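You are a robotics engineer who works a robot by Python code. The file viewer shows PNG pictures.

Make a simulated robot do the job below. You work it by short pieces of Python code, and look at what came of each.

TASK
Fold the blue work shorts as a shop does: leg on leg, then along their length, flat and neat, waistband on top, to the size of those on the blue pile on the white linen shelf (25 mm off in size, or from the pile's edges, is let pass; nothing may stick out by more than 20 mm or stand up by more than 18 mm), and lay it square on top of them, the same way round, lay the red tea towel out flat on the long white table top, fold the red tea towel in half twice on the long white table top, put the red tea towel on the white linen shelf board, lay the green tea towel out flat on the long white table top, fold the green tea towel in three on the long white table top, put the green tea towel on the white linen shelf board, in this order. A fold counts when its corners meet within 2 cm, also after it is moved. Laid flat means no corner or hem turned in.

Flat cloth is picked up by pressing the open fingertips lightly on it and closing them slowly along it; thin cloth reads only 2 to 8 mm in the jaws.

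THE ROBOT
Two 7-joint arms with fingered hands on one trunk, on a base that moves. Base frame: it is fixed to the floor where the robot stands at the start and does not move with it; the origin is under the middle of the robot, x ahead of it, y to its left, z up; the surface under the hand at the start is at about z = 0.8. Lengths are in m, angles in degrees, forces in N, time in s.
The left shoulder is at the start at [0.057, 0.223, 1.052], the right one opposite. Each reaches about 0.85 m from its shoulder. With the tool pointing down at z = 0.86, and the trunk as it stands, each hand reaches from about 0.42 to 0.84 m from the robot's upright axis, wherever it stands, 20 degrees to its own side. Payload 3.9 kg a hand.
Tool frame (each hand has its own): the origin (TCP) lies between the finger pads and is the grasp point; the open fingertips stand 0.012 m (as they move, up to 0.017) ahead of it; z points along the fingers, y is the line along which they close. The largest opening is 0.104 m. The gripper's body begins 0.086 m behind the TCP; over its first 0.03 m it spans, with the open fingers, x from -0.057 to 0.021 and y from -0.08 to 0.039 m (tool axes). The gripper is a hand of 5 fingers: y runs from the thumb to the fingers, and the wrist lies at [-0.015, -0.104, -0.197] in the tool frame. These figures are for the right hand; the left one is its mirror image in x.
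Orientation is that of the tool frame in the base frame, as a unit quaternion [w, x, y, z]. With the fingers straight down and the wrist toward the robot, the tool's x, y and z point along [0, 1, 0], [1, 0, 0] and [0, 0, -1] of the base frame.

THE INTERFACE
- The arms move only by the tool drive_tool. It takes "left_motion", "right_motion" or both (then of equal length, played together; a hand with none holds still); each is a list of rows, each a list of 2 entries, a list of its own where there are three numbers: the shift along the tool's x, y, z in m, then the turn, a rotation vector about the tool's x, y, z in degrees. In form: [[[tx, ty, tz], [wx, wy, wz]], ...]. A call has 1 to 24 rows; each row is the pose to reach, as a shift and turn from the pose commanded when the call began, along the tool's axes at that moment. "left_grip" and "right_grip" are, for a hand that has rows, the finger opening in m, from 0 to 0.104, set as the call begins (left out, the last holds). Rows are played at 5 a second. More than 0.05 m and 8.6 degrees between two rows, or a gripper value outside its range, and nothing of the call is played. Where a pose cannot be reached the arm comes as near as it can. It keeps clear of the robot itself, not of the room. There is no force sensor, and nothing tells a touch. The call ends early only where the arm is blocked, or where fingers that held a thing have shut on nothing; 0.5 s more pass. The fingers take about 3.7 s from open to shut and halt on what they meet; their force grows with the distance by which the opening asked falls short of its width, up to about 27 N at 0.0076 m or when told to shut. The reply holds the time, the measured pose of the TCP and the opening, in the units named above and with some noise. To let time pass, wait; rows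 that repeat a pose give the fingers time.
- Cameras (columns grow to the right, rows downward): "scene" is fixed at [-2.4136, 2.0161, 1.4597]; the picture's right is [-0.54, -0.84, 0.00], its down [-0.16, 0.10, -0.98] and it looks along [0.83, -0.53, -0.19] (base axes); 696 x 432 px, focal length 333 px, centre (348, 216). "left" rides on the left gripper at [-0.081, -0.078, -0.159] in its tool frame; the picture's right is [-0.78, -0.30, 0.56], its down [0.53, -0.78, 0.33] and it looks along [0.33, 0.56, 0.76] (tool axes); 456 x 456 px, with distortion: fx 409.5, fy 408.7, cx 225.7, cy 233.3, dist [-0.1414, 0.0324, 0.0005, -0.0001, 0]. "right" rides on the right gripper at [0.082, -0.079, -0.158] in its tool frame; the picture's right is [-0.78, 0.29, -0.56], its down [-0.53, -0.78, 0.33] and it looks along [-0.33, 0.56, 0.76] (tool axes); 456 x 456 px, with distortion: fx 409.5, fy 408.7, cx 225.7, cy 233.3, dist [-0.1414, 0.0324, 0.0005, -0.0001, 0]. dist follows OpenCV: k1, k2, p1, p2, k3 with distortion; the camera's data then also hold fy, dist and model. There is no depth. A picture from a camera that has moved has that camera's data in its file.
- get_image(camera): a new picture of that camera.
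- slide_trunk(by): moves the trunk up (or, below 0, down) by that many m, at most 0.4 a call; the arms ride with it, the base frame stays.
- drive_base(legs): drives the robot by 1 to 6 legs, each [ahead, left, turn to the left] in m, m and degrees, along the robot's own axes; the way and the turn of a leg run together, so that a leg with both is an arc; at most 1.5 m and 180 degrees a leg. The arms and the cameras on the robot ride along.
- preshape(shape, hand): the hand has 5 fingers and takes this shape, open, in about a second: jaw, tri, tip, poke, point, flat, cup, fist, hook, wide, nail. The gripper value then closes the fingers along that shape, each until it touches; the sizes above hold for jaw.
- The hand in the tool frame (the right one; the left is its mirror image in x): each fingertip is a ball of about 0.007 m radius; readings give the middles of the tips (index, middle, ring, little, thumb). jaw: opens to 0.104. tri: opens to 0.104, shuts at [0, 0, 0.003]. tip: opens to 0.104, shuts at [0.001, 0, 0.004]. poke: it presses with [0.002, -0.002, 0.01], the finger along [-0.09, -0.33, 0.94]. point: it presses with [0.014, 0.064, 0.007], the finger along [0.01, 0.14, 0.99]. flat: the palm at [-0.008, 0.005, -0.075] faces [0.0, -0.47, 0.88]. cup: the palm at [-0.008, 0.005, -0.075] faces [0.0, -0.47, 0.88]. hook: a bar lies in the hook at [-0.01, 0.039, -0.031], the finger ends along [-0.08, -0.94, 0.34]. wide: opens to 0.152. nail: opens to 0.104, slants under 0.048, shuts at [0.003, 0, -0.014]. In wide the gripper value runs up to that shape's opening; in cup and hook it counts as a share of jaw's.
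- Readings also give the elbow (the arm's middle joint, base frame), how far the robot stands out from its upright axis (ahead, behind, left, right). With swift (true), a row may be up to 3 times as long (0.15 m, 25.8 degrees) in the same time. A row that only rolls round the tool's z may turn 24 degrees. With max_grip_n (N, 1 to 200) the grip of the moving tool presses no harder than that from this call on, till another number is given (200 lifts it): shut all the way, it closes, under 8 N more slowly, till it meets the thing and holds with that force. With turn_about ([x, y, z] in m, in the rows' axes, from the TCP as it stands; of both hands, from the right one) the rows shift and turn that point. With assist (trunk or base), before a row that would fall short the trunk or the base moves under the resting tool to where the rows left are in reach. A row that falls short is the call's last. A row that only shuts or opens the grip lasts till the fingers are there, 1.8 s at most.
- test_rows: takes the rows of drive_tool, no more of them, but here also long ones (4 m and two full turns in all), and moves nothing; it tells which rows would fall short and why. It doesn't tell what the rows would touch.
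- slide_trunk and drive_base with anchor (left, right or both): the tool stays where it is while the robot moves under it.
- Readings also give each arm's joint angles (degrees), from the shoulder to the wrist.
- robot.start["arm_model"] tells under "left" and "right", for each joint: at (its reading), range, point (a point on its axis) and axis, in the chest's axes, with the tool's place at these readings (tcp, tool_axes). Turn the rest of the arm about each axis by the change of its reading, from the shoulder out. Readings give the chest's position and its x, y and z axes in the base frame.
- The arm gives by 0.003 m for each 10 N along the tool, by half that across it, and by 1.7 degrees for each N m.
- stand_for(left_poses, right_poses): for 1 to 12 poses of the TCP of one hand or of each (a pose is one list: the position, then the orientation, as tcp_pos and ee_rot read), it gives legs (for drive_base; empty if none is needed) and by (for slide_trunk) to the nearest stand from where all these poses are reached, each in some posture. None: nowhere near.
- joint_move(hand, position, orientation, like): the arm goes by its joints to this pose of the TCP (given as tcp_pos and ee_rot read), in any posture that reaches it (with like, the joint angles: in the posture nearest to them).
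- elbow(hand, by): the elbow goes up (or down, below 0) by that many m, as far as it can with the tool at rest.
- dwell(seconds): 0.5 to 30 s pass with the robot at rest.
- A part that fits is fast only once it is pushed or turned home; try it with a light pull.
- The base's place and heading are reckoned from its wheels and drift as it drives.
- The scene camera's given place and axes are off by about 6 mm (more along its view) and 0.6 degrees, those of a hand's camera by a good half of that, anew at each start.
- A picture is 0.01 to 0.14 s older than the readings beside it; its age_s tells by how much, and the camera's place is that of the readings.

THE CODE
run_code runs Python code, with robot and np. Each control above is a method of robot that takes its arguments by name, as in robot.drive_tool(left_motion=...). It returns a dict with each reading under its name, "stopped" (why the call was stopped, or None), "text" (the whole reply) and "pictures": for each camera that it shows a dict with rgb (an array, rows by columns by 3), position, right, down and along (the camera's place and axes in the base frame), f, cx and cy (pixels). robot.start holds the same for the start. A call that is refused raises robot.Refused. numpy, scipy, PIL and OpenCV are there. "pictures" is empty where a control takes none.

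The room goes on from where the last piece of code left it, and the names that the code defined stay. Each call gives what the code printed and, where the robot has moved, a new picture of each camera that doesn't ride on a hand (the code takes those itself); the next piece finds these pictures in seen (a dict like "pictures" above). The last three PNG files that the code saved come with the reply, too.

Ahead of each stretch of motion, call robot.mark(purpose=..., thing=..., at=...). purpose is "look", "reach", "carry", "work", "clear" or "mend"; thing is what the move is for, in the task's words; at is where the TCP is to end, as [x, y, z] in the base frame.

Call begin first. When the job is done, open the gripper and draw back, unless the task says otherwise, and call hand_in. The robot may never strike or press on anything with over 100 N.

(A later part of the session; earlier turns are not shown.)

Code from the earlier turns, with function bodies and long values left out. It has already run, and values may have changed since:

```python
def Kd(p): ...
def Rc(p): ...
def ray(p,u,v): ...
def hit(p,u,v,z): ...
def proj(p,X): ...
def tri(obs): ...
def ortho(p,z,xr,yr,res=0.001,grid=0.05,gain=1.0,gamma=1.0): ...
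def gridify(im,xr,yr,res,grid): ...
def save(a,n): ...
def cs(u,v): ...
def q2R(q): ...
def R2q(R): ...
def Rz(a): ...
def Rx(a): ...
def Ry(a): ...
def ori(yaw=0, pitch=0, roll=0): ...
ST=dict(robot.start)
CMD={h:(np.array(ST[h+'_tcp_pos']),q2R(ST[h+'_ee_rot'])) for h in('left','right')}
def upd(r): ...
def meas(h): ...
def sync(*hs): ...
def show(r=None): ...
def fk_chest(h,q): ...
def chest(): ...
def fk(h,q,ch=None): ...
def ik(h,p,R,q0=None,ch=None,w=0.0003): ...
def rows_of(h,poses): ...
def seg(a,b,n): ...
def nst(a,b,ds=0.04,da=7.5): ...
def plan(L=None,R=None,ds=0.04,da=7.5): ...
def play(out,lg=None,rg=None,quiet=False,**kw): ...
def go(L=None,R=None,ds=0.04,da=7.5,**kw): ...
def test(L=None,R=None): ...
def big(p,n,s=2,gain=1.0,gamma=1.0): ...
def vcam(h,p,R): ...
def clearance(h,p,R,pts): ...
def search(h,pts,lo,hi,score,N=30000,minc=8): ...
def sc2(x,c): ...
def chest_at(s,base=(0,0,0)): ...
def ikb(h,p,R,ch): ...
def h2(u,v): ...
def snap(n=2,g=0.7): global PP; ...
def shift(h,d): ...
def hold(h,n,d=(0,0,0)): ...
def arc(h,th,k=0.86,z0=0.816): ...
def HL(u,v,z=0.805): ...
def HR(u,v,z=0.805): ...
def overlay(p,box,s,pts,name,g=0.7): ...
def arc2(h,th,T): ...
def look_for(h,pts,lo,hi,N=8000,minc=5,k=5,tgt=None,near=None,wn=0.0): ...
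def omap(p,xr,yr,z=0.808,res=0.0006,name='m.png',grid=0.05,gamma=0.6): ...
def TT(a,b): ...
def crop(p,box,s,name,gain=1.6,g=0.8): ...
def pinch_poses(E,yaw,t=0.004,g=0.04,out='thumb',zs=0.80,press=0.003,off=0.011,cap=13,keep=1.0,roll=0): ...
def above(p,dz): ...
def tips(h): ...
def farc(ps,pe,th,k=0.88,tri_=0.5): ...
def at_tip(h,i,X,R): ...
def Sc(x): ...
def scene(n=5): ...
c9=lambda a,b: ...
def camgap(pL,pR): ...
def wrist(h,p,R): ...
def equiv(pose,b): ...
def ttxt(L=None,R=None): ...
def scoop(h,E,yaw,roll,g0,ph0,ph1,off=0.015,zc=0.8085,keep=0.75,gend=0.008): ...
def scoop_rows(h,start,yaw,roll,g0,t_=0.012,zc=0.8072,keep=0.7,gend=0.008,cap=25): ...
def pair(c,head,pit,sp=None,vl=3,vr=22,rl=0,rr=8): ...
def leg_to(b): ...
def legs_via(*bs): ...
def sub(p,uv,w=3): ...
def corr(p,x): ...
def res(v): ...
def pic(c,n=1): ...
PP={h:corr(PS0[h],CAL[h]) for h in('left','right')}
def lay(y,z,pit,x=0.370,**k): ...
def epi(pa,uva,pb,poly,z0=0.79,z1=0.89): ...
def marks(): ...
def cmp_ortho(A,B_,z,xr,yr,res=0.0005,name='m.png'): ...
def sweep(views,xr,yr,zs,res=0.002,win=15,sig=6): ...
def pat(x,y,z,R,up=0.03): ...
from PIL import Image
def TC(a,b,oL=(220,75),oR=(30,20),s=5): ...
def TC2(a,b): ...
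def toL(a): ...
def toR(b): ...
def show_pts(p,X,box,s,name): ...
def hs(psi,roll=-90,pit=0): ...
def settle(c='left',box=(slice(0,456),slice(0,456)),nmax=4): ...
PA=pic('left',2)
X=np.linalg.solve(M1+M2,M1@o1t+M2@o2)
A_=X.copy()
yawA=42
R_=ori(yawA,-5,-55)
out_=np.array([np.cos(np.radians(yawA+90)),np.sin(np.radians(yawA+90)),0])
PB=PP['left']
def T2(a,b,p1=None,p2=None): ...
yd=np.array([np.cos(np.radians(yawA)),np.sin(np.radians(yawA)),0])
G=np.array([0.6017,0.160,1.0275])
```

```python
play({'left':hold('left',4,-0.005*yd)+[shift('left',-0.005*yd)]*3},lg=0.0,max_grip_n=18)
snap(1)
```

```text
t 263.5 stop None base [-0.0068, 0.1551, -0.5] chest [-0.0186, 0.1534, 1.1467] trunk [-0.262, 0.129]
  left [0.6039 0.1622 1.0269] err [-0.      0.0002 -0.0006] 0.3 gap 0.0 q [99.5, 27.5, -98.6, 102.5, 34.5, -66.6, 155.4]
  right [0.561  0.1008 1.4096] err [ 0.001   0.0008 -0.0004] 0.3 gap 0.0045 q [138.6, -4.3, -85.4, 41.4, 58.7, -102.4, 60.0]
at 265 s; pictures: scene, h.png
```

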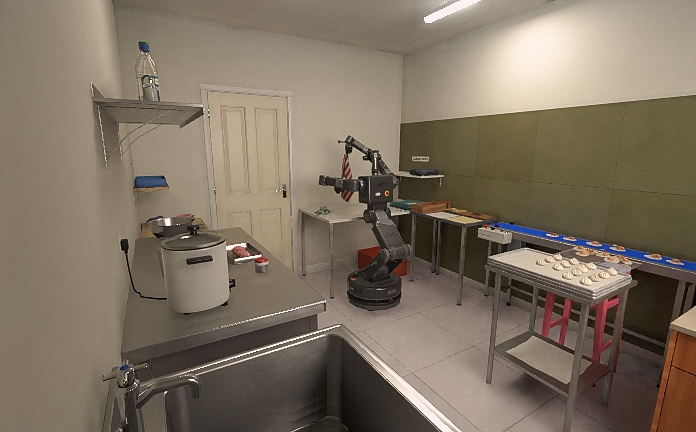

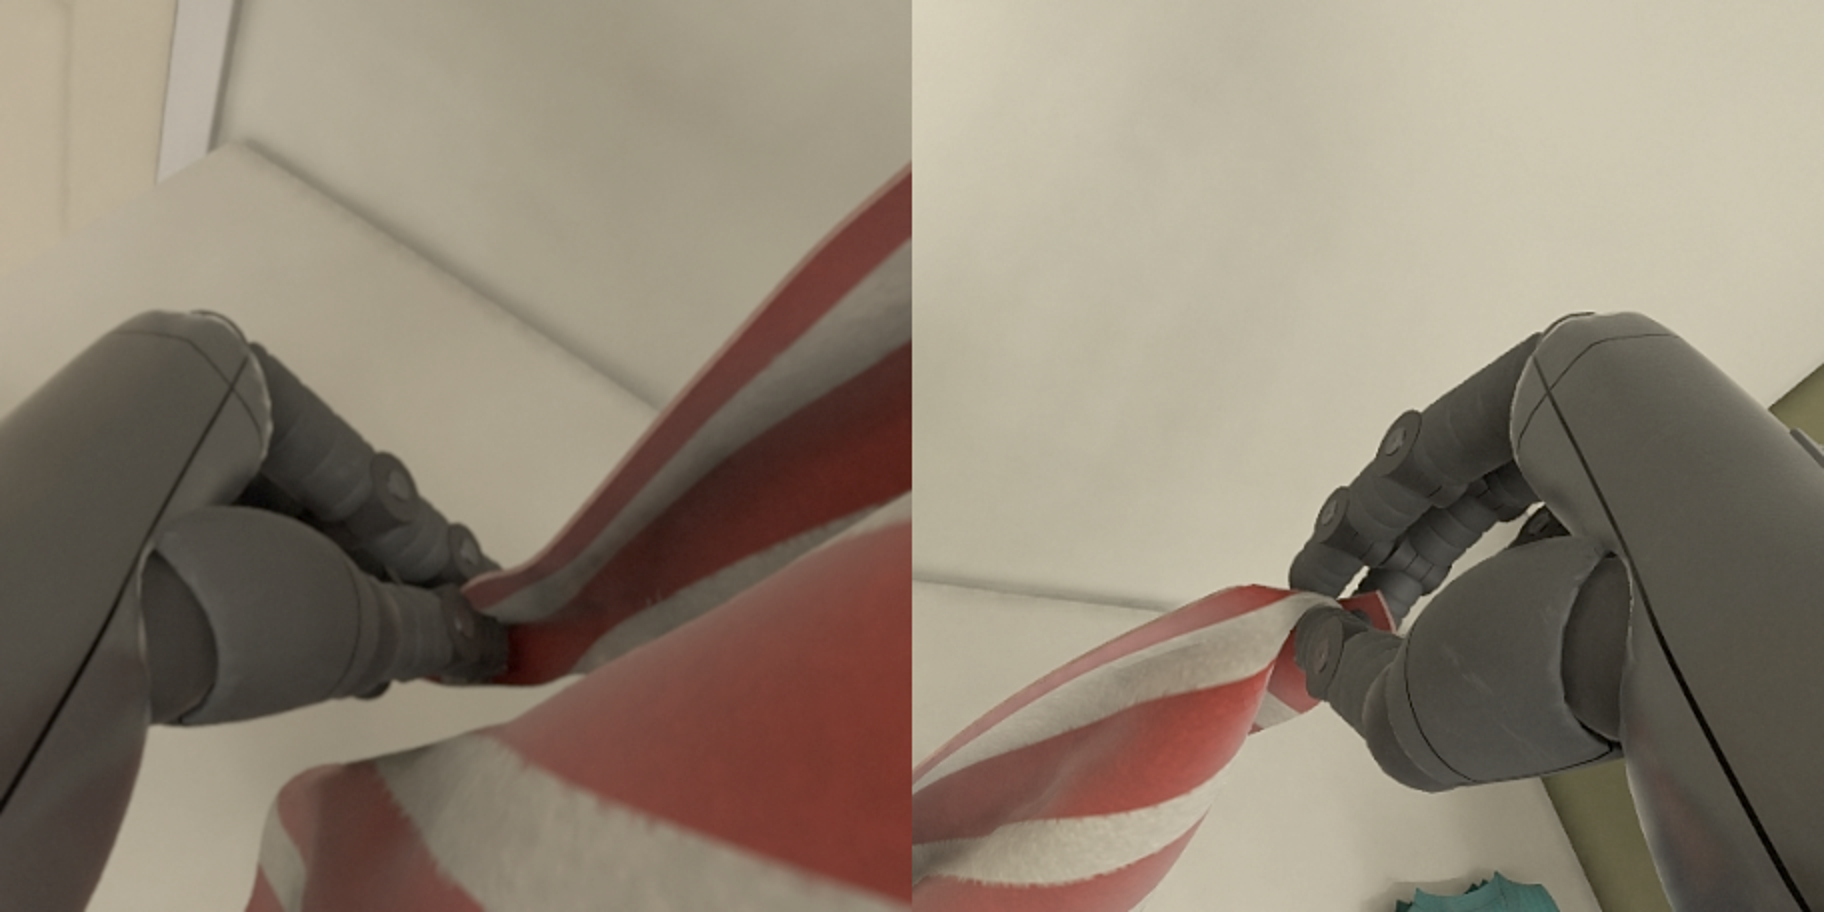

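```python
def pr_(c,ang,d,az=90):
    v_=np.array([np.cos(np.radians(az))*np.cos(np.radians(ang)),np.sin(np.radians(az))*np.cos(np.radians(ang)),-np.sin(np.radians(ang))])*d/2
    return np.array(c)+v_,np.array(c)-v_
WL=[];WR=[]
for c,ang,d,az,oL,oR in [((0.545,0.135,1.215),55,0.375,85,(25,0,-40),(-12,20,0)),((0.49,0.135,1.20),27,0.375,88,(8,3,-22),(2,13,0)),((0.43,0.135,1.18),0,0.385,87.6,(-10,5,-5),(10,5,0))]:
    a,b=pr_(c,ang,d,az);WL.append((a,ori(*oL)));WR.append((b,ori(*oR)))
print(ttxt(WL,WR))
robot.mark(purpose='work',thing='red tea towel',at=WL[-1][0].round(3).tolist())
go(WL,WR,ds=0.03)
snap(1)
sc=scene(1);crop(sc,(300,140,400,230),9,'s.png',gain=1.2)
```

```text
every row is in reach
t 268.9 stop None base [-0.0068, 0.1551, -0.5] chest [-0.0203, 0.1527, 1.1479] trunk [-0.262, 0.129]
  left [0.4379 0.3282 1.18  ] err [-0.0002  0.0009  0.    ] 0.1 gap 0.0 q [134.8, 54.6, -96.7, 114.3, 92.9, -74.9, 54.4]
  right [ 0.4215 -0.0564  1.1805] err [-0.0004  0.0009  0.0005] 0.2 gap 0.0045 q [115.7, 57.4, -70.8, 117.2, 85.8, -91.3, 50.6]
at 271 s; pictures: scene, h.png, s.png
```

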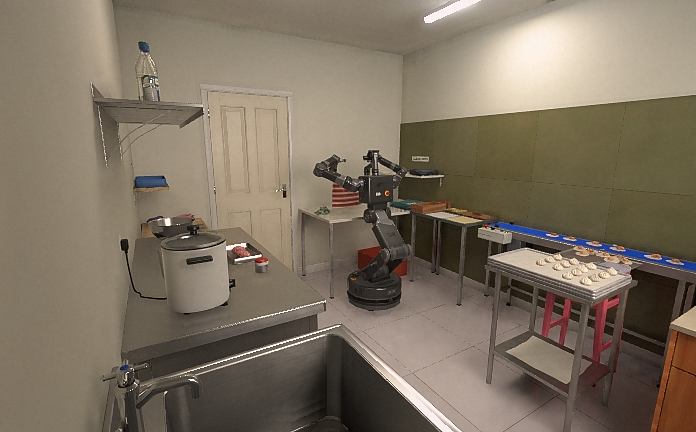

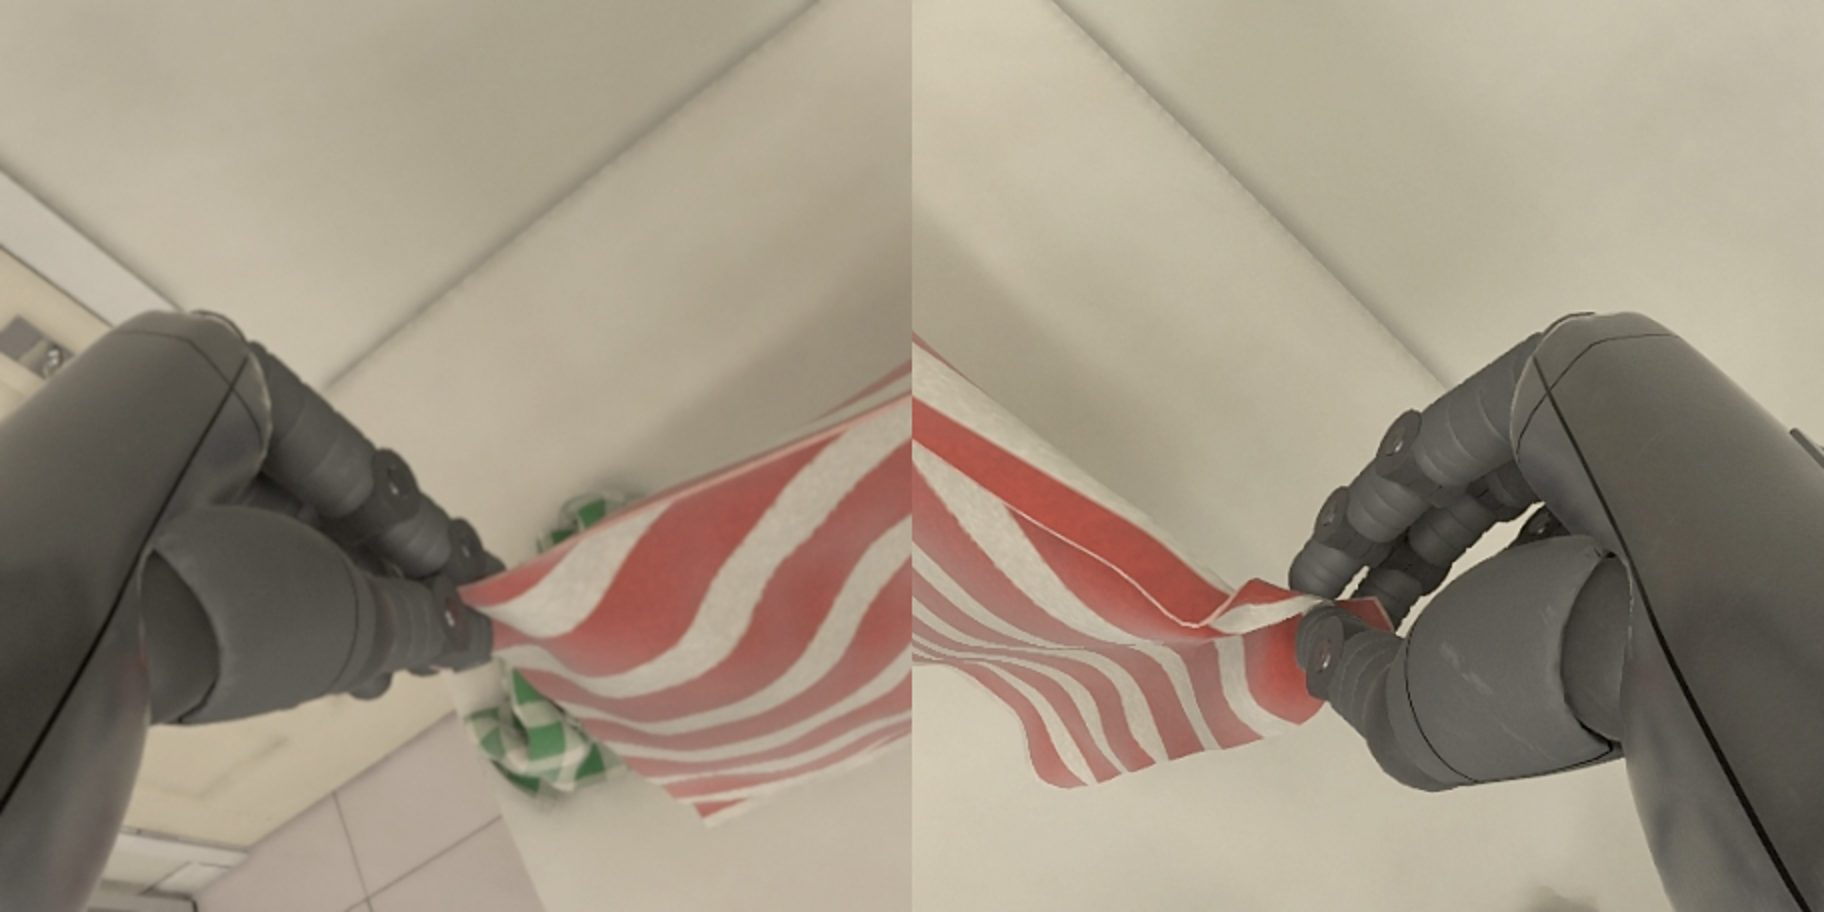

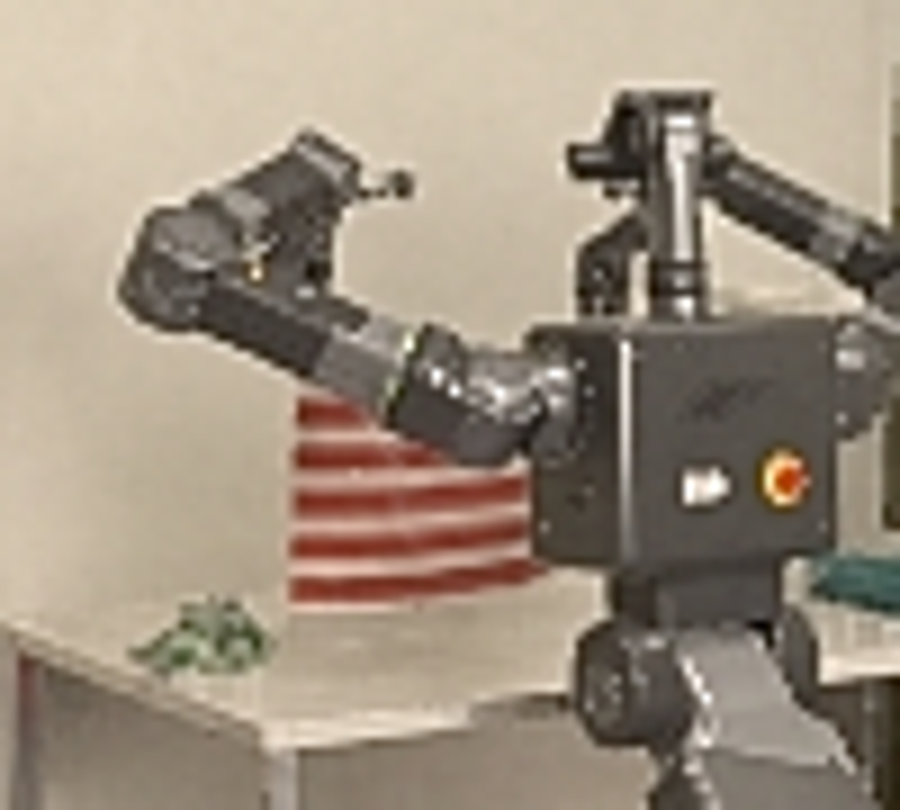

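```python
robot.mark(purpose='carry',thing='red tea towel',at=[0.68,-0.06,0.82])
r_=robot.drive_base(legs=[leg_to((0.0,-0.05,-2.0))]);upd(r_);sync('left','right');show()
def pp(x,z,d,yc=-0.055,pit=0,vy=10,az=87.6,rl=0):
    a,b=pr_((x,yc-0.042*(x-0.4),z),0,d,az);h=az-90
    return (a,ori(h-vy,pit,-rl)),(b,ori(h+vy,pit,rl))
a,b=pp(0.345,1.135,0.397,pit=-8,vy=12)
print(ttxt([a],[b]))
for x,pit in [(0.66,-15),(0.68,-15),(0.68,-22),(0.70,-15)]:
    a2,b2=pp(x,0.825,0.397,pit=pit,vy=5);print(x,pit,ik('left',*a2)[1:],ik('right',*b2)[1:])
```

```text
t 273.3 stop None base [-0.0013, -0.049, -1.5] chest [-0.0127, -0.0481, 1.1479] trunk [-0.263, 0.129]
  left [0.4499 0.1144 1.1804] err [0. 0. 0.] 0.0 gap 0.0 q [134.8, 54.5, -96.7, 114.4, 92.9, -74.9, 54.5]
  right [ 0.4231 -0.2698  1.1802] err [0. 0. 0.] 0.0 gap 0.0045 q [115.8, 57.4, -70.8, 117.2, 85.8, -91.4, 50.4]
every row is in reach
0.66 -15 (0.0, 0.0) (0.0, 0.0)
0.68 -15 (0.0, 0.0) (0.0, 0.0)
0.68 -22 (0.0056, 1.7) (0.0029, 0.9)
0.7 -15 (0.003, 0.9) (0.0002, 0.0)
at 274 s; pictures: scene
```

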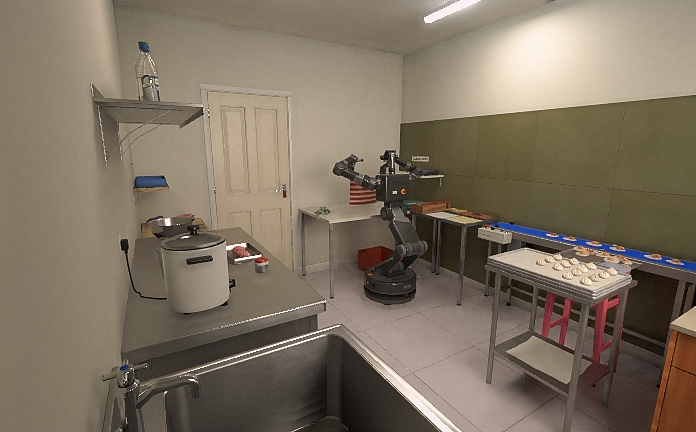

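```python
a,b=pp(0.335,1.145,0.397,yc=-0.065,pit=-10,vy=12)
print(ttxt([a],[b]))
go([a],[b],ds=0.025)
settle();snap(1)
sc=scene(1);crop(sc,(330,140,430,230),9,'s.png',gain=1.2)
print(proj(sc,np.array([(a[0][0],a[0][1]+0.02,z) for z in (1.145,0.9,0.85,0.8)])).round(1))
```

```text
every row is in reach
t 277.1 stop None base [-0.0012, -0.049, -1.5] chest [-0.0132, -0.0465, 1.1478] trunk [-0.263, 0.129]
  left [0.3428 0.1374 1.1449] err [-0.0005  0.0013 -0.0001] 0.1 gap 0.0 q [139.2, 58.8, -96.0, 125.4, 106.5, -87.6, 55.1]
  right [ 0.3264 -0.2594  1.1457] err [-0.0003  0.0012  0.0007] 0.2 gap 0.0045 q [116.9, 58.6, -69.0, 126.1, 101.7, -101.2, 58.8]
settle 3 0.013662857802400738
[[354.1 180.6]
 [354.2 204.9]
 [354.2 209.7]
 [354.2 214.6]]
at 280 s; pictures: scene, h.png, s.png
```

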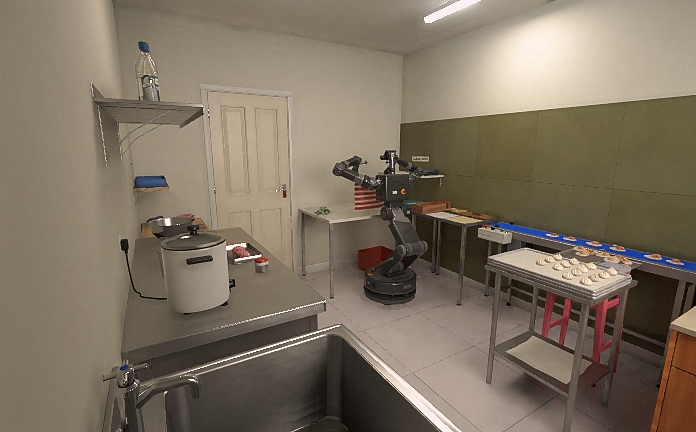

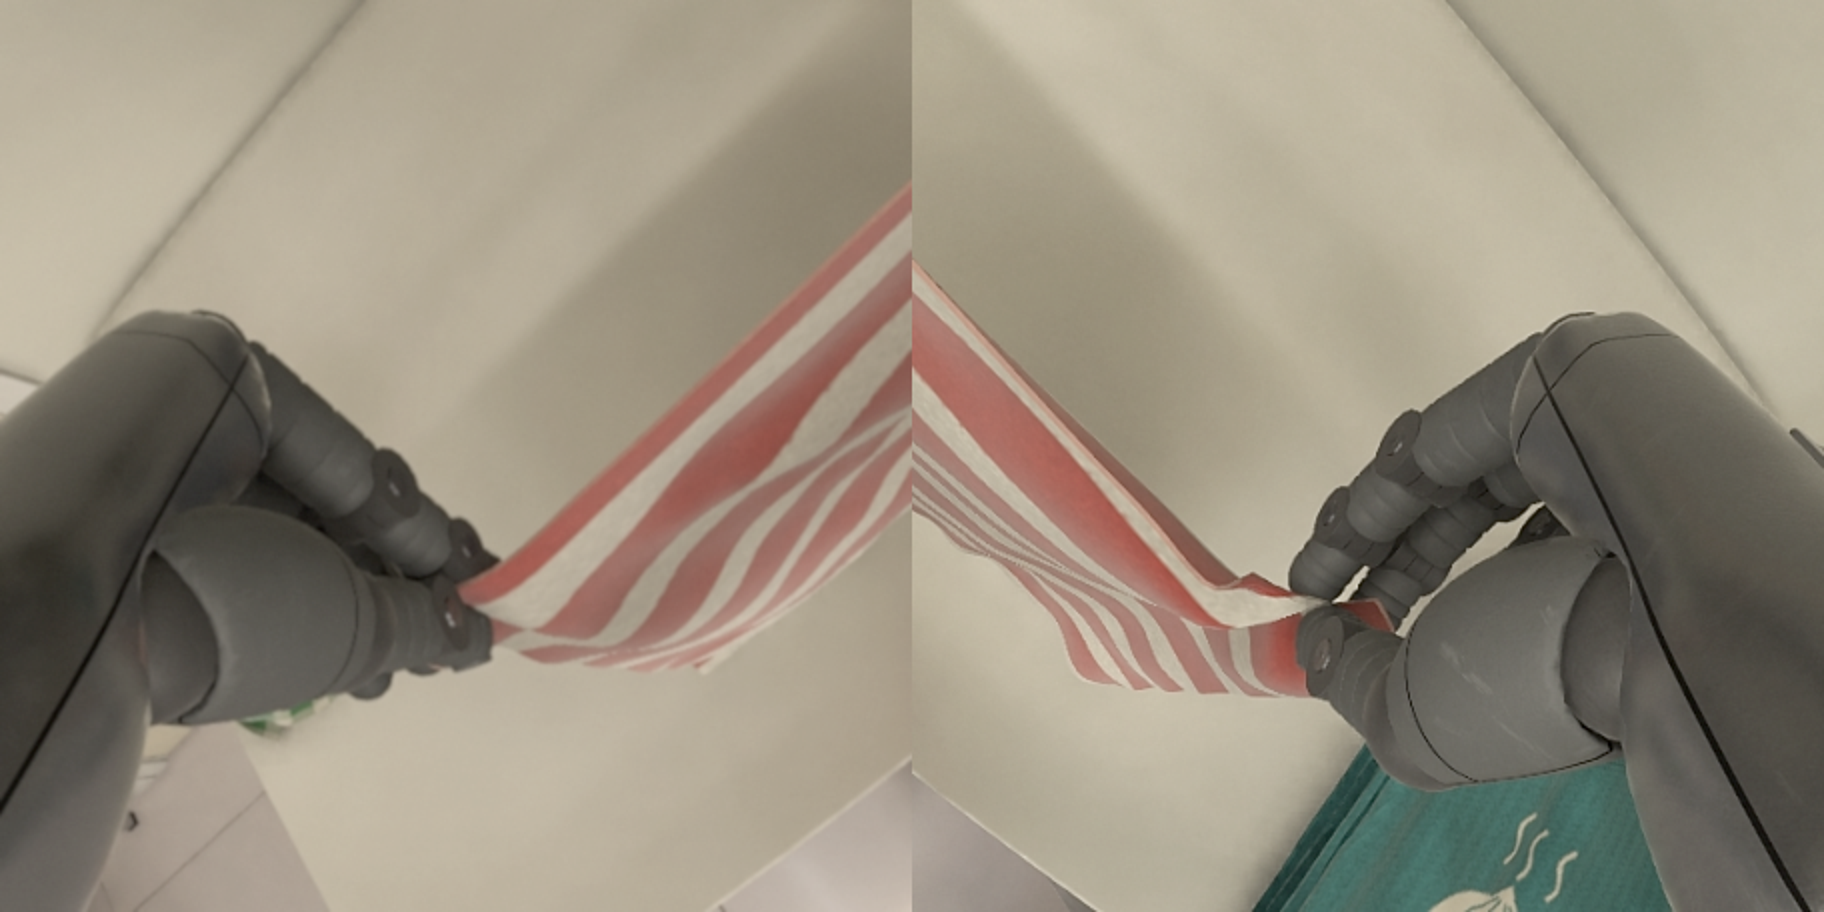

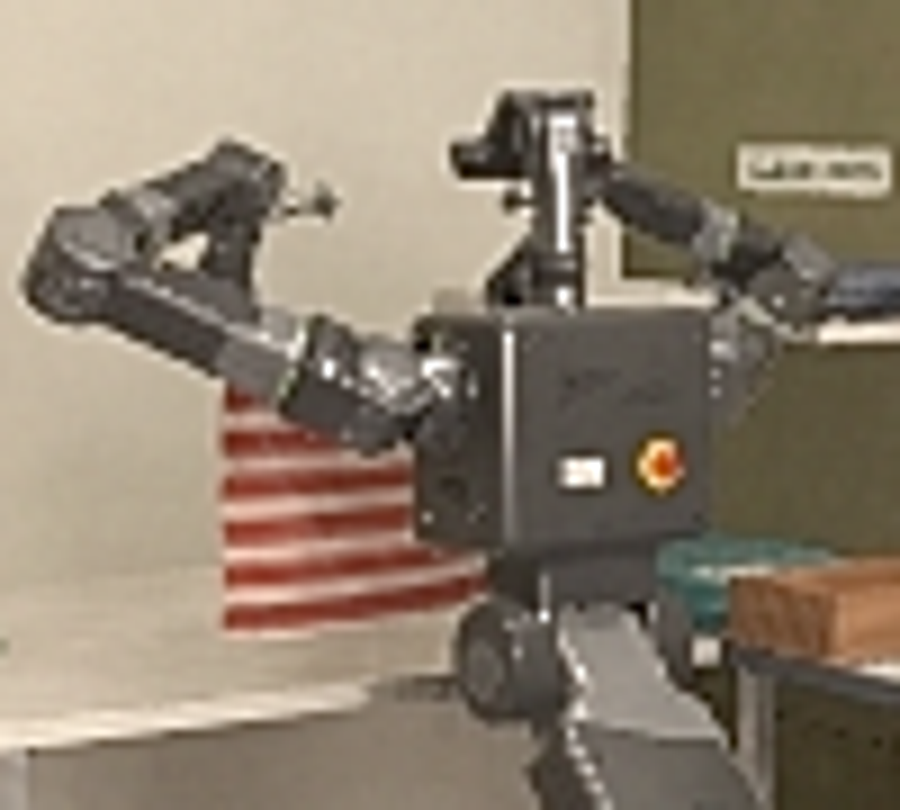

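```python
print({k:v for k,v in ST.items() if 'elbow' in k})
path=[(0.36,1.095,-10,11),(0.43,1.02,-10,9),(0.54,0.915,-12,7),(0.63,0.845,-14,5),(0.675,0.826,-16,5)]
WL=[];WR=[]
for x,z,pit,vy in path:
    a,b=pp(x,z,0.399,yc=-0.065,pit=pit,vy=vy);WL.append(a);WR.append(b)
for i in range(1,6):
    t_=robot.test_rows(left_motion=rows_of('left',WL[:i]),right_motion=rows_of('right',WR[:i]))
    print(t_['text'][:60],{k:v for k,v in t_.items() if 'elbow' in k})
print(t_['text'])
```

```text
{'left_elbow': [0.173, 0.441, 1.278], 'right_elbow': [0.181, -0.545, 1.227]}
every row is in reach
left fingertips at the last pose, as n {}
every row is in reach
left fingertips at the last pose, as n {}
every row is in reach
left fingertips at the last pose, as n {}
every row is in reach
left fingertips at the last pose, as n {}
every row is in reach
left fingertips at the last pose, as n {}
every row is in reach
left fingertips at the last pose, as now bent (base frame): [[0.687, 0.115, 0.819], [0.684, 0.137, 0.821], [0.687, 0.151, 0.826], [0.695, 0.166, 0.836], [0.681, 0.125, 0.822]]
right fingertips at the last pose, as now bent (base frame): [[0.675, -0.267, 0.82], [0.675, -0.285, 0.82], [0.672, -0.301, 0.824], [0.678, -0.316, 0.836], [0.663, -0.275, 0.827]]
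at 280 s; pictures: scene
```

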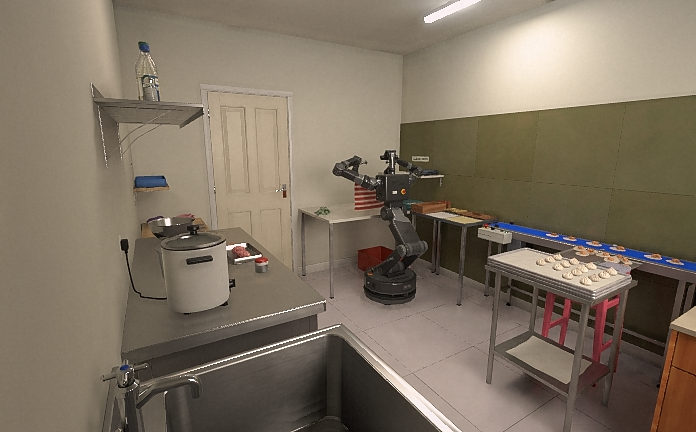

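```python
def elbows(h,W):
    q=None;o=[]
    for w in W:
        q,e,ea=ik(h,*w,q0=q);o.append(fk(h,q)[2][3].round(3).tolist()+[e])
    return o
for yc in (-0.065,-0.035):
    WL=[];WR=[]
    for x,z,pit,vy in path:
        a,b=pp(x,z,0.399,yc=yc,pit=pit,vy=vy);WL.append(a);WR.append(b)
    print(yc,elbows('right',WR),ttxt(WL,WR)[:30])
```

```text
-0.065 [[0.178, -0.553, 1.201, 0.0], [0.2, -0.543, 1.171, 0.0], [0.254, -0.499, 1.132, 0.0], [0.302, -0.43, 1.099, 0.0], [0.328, -0.362, 1.085, 0.0]] every row is in reach
-0.035 [[0.204, -0.533, 1.213, 0.0], [0.222, -0.526, 1.177, 0.0], [0.269, -0.482, 1.131, 0.0], [0.31, -0.415, 1.097, 0.0], [0.334, -0.345, 1.089, 0.0]] every row is in reach
at 280 s; pictures: scene
```

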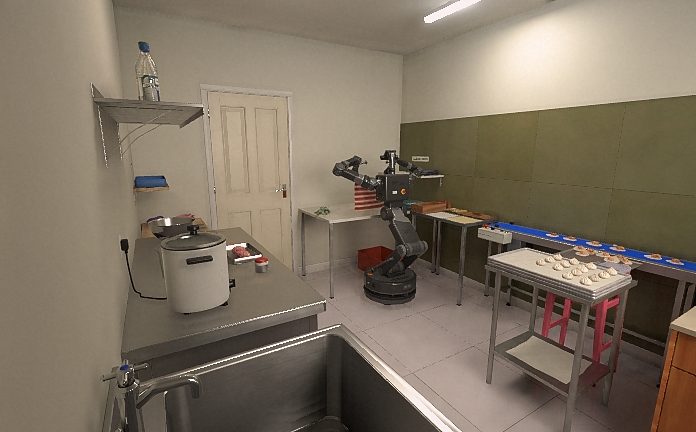

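```python
path=[(0.35,1.125,-10,12),(0.37,1.09,-10,11),(0.435,1.02,-10,9),(0.54,0.915,-12,7),(0.63,0.845,-14,5),(0.675,0.826,-16,5)]
WL=[];WR=[]
for x,z,pit,vy in path:
    a,b=pp(x,z,0.399,yc=-0.03,pit=pit,vy=vy);WL.append(a);WR.append(b)
robot.mark(purpose='work',thing='red tea towel',at=WL[-1][0].round(3).tolist())
go(WL,WR,ds=[0.018,0.02,0.025,0.028,0.025,0.016])
snap(1)
sc=scene(2);crop(sc,(310,170,410,240),10,'s.png',gain=1.2)
```

```text
t 286.9 stop None base [-0.0012, -0.049, -1.5] chest [-0.0097, -0.0465, 1.1477] trunk [-0.263, 0.129]
  left [0.6843 0.1588 0.8249] err [ 0.0009  0.001  -0.0011] 0.3 gap 0.0 q [88.1, 18.5, -103.7, 35.1, 95.4, -56.2, 12.3]
  right [ 0.6679 -0.2389  0.826 ] err [0.0013 0.002  0.    ] 0.4 gap 0.0045 q [83.1, 15.5, -86.8, 38.8, 75.6, -62.7, 21.3]
at 287 s; pictures: scene, h.png, s.png
```

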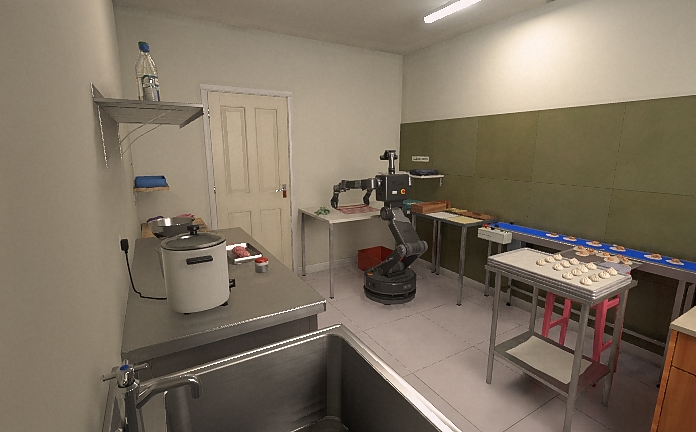

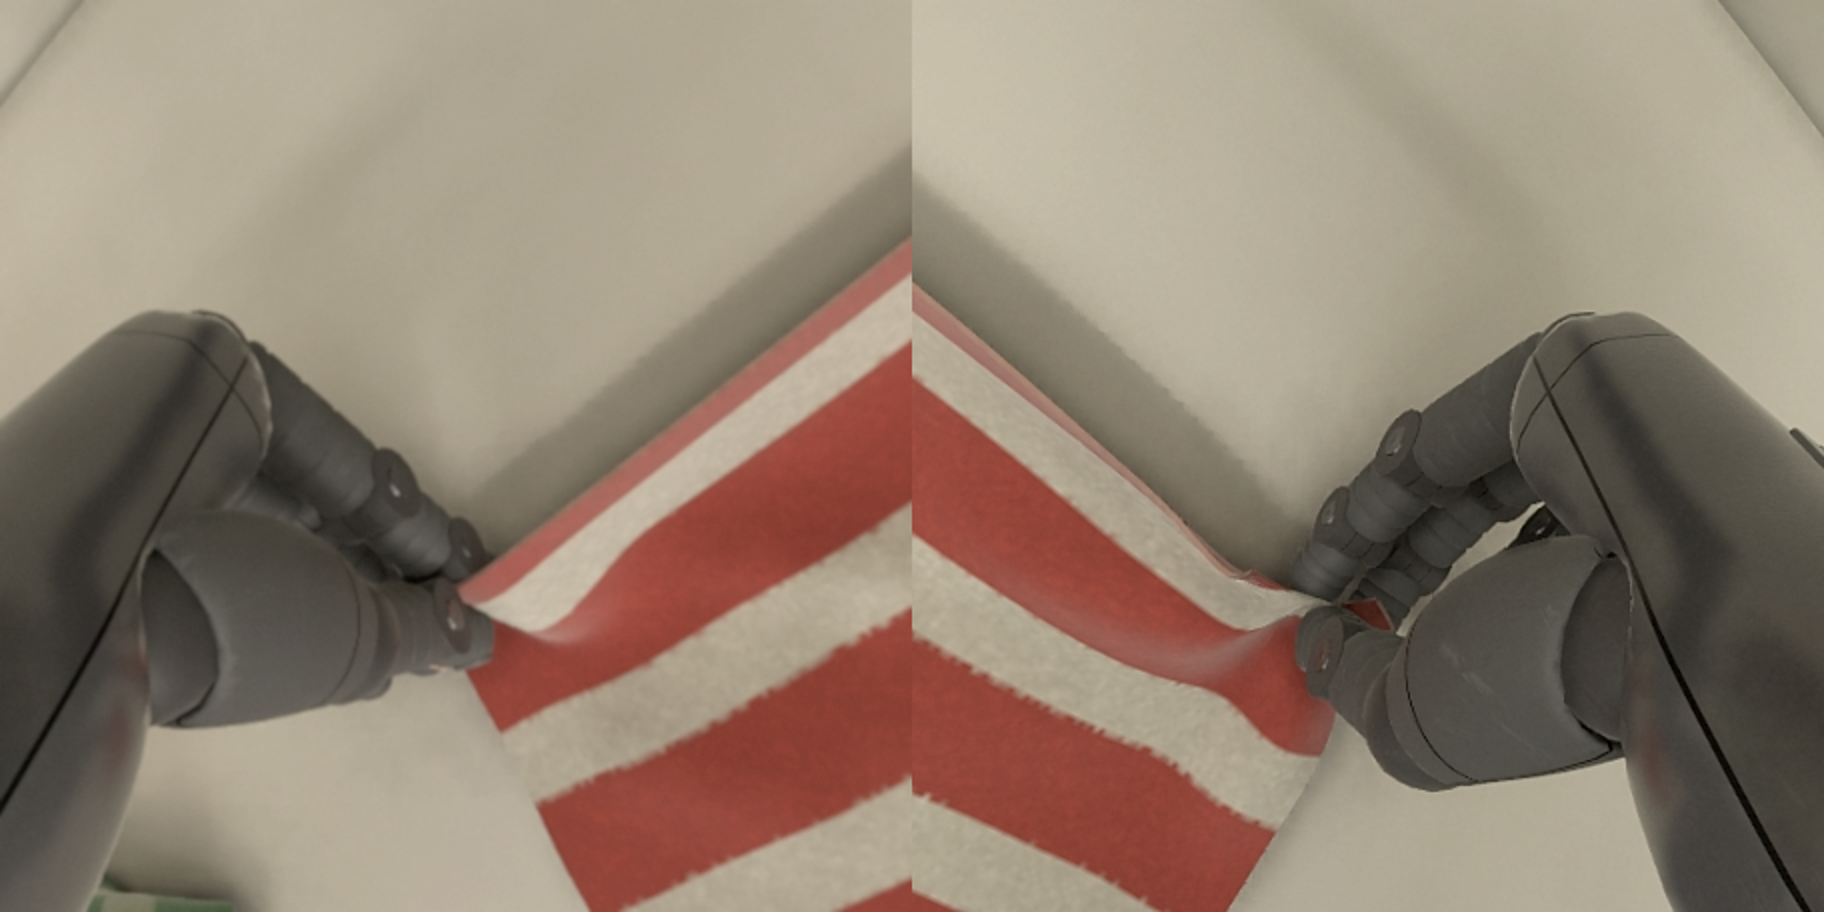

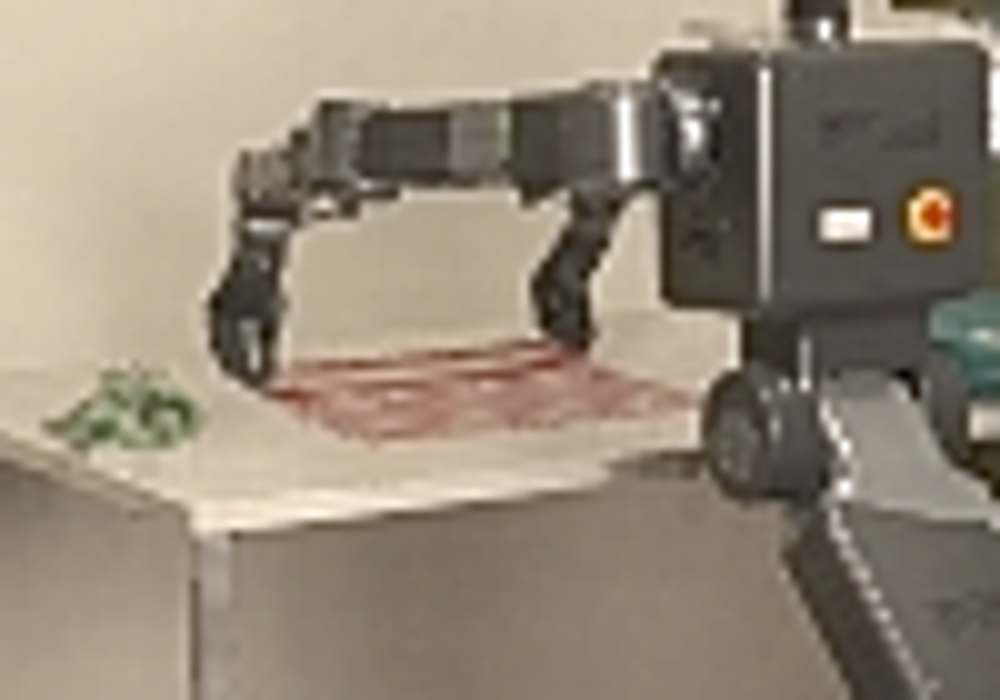

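```python
cL=[(0.705,0.185,0.803),(0.385,0.195,0.803),(0.54,0.19,0.803),(0.38,-0.03,0.803)]
cR=[(0.69,-0.265,0.803),(0.37,-0.25,0.803),(0.53,-0.26,0.803),(0.70,-0.04,0.803)]
VL=look_for('left',cL,[0.40,0.12,0.92,-45,-35,-15],[0.68,0.35,1.15,10,5,25],N=15000,minc=8,k=6,near=np.array([0.68,0.16,0.85]),wn=1.5)
VR=look_for('right',cR,[0.40,-0.40,0.92,-10,-35,-25],[0.68,-0.2,1.15,45,5,15],N=15000,minc=8,k=6,near=np.array([0.67,-0.24,0.85]),wn=1.5)
```

```text
0.255 [0.424, 0.212, 1.064, -29.0, -34.0, -4.0] 12 [118.  54. -98.  97. 108. -96.  19.] [0.41 0.14 1.24]
0.249 [0.491, 0.248, 1.106, -40.0, -31.0, -14.0] 9 [ 116.   47.  -95.   68.  113. -102.   -5.] [0.48 0.2  1.3 ]
0.243 [0.525, 0.143, 1.143, 8.0, -28.0, -13.0] 12 [117.  40. -89.  75. 104. -96.  54.] [0.54 0.1  1.33]
0.239 [0.41, 0.247, 1.029, -34.0, -29.0, -12.0] 11 [111.  65. -95. 100. 108. -90.  11.] [0.4  0.2  1.22]
0.221 [0.474, 0.222, 1.129, -36.0, -32.0, -7.0] 10 [ 120.   46.  -96.   77.  111. -102.    3.] [0.45 0.16 1.31]
0.197 [0.405, 0.224, 1.079, -30.0, -29.0, 0.0] 10 [120.  59. -95. 105. 105. -96.  18.] [0.37 0.15 1.26]
19
0.515 [0.55, -0.276, 0.993, 6.0, -26.0, 15.0] 16 [ 94.  41. -79.  73.  93. -85.  33.] [ 0.55 -0.24  1.18]
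0.51 [0.61, -0.25, 1.023, -2.0, -35.0, 3.0] 18 [101.  12. -82.  28.  86. -98.  18.] [ 0.64 -0.18  1.2 ]
0.503 [0.541, -0.286, 0.993, -3.0, -26.0, 13.0] 14 [ 95.  44. -80.  78.  90. -85.  43.] [ 0.55 -0.24  1.18]
0.481 [0.56, -0.231, 1.03, -3.0, -27.0, 6.0] 11 [100.  31. -81.  69.  88. -92.  43.] [ 0.57 -0.17  1.21]
0.466 [0.522, -0.231, 1.011, -1.0, -24.0, 11.0] 16 [ 97.  41. -81.  86.  89. -86.  51.] [ 0.52 -0.18  1.2 ]
0.458 [0.533, -0.216, 1.024, -10.0, -24.0, -1.0] 24 [102.  32. -85.  81.  84. -94.  56.] [ 0.54 -0.13  1.2 ]
391
at 287 s; pictures: none, as the robot has not moved
```

```python
vL=(np.array([0.56,0.215,1.0]),ori(-10,-26,-15));vR=(np.array([0.545,-0.28,1.0]),ori(6,-26,15))
print(clearance('left',*vL,np.array(cL[:3])),clearance('right',*vR,np.array(cR)))
a,b=pp(0.686,0.823,0.399,yc=-0.03,pit=-12,vy=5)
print(ttxt([a,above(a,0.05),vL],[b,above(b,0.05),vR])[:40],elbows('right',[vR]))
robot.mark(purpose='clear',thing='red tea towel',at=vL[0].tolist())
play({'left':seg(CMD['left'],a,5)+[a],'right':seg(CMD['right'],b,5)+[b]},lg=0.03,rg=0.03,quiet=True)
go([above(a,0.045),vL],[above(b,0.045),vR],ds=[0.02,0.04])
snap(4)
```

```text
26.362795 23.968996
every row is in reach [[0.273, -0.483, 1.156, 0.0]]
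t 292.1 stop None base [-0.0013, -0.049, -1.5] chest [-0.01, -0.0465, 1.1473] trunk [-0.263, 0.129]
  left [0.5605 0.2156 0.9995] err [ 0.0005  0.0006 -0.0005] 0.2 gap 0.0302 q [107.3, 46.2, -100.9, 70.0, 108.0, -77.9, 21.9]
  right [ 0.5456 -0.2787  0.9993] err [ 0.0006  0.0013 -0.0007] 0.2 gap 0.0307 q [95.1, 41.4, -79.6, 74.1, 93.8, -85.6, 33.1]
at 292 s; pictures: scene, h.png
```

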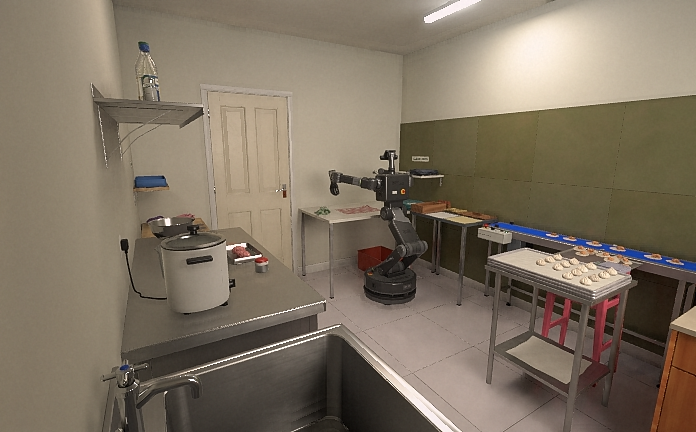

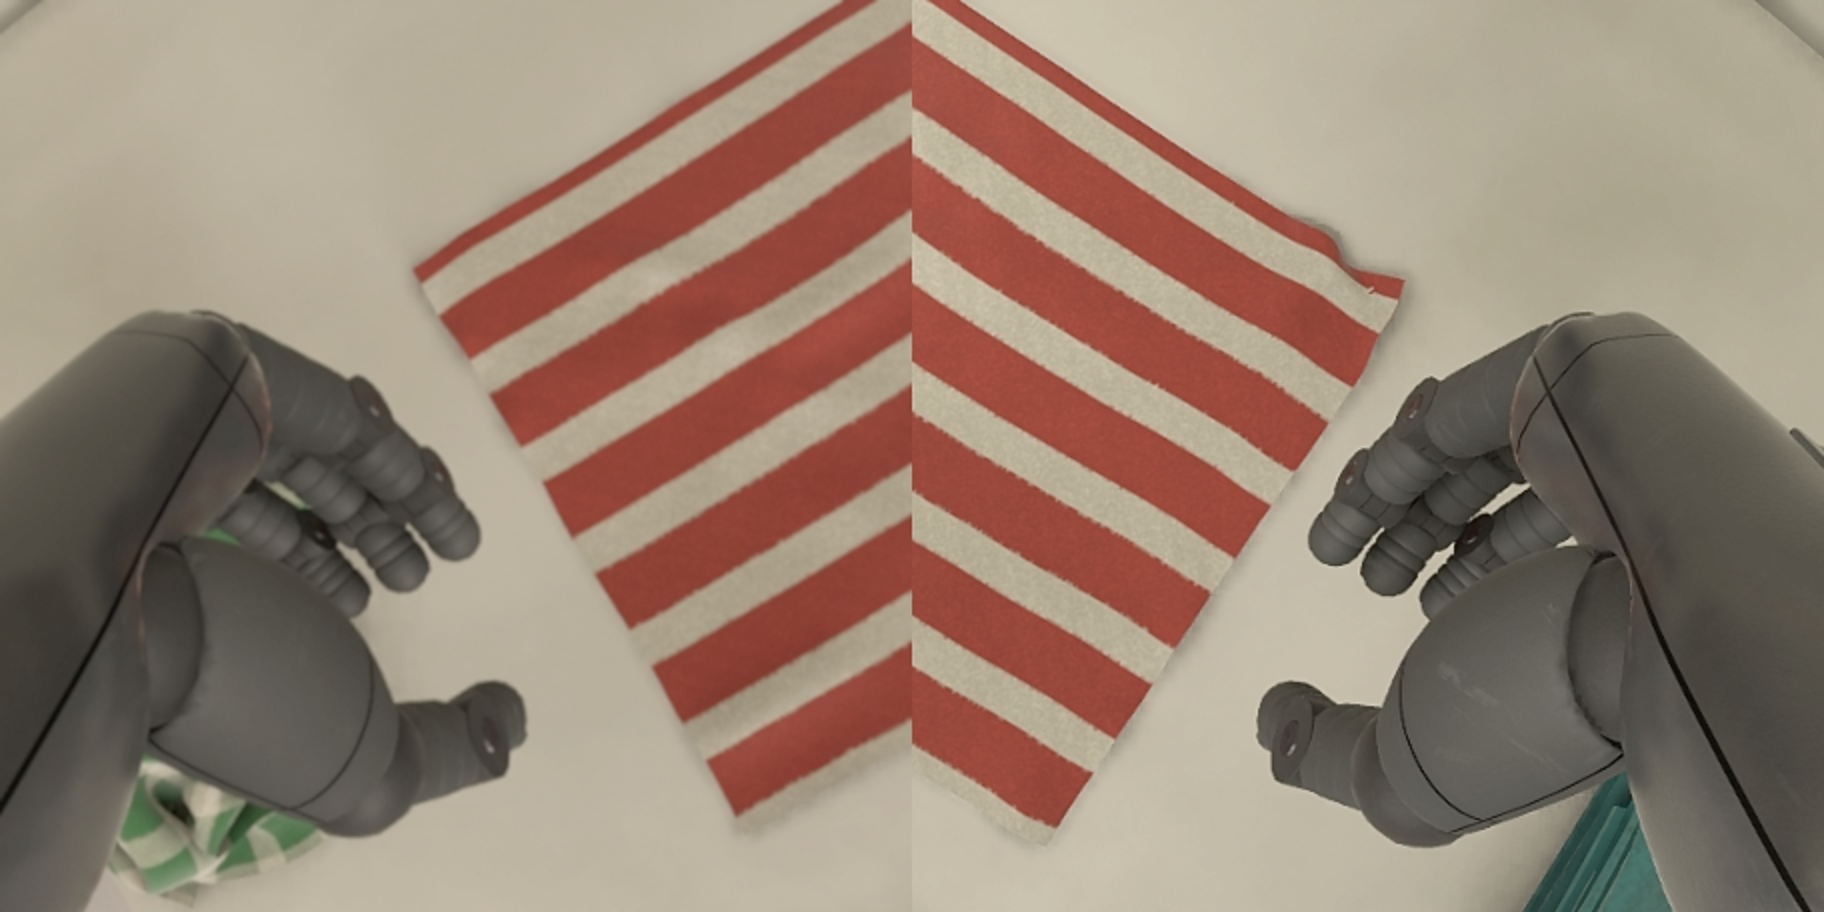

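```python
cA=HL(414,270,0.803);cC=HL(748,838,0.803);cB=HR(1405,280,0.803);cD=HR(1046,846,0.803)
print(cA,cB,cC,cD,[round(np.linalg.norm(x),4) for x in (cA-cB,cC-cD,cA-cC,cB-cD)])
def both(xr,yr,ys,z=0.803,res=0.0006,grid=0.05,name='m.png',P=None):
    P=P or PP
    a=ortho(P['left'],z,xr,yr,res,grid,gamma=0.6);b=ortho(P['right'],z,xr,yr,res,grid,gamma=0.6)
    k=int((yr[1]-ys)/res);a[:,k:]=b[:,k:];save(a,name)
both((0.33,0.75),(-0.31,0.25),-0.03,res=0.0005)
crop(PP['right'],(170,90,270,190),9,'c2.png',gain=1.3)
```

```text
[0.71   0.1727 0.803 ] [ 0.6976 -0.2606  0.803 ] [0.3985 0.2003 0.803 ] [ 0.3815 -0.2532  0.803 ] [np.float64(0.4335), np.float64(0.4538), np.float64(0.3127), np.float64(0.3162)]
at 292 s; pictures: m.png, c2.png
```

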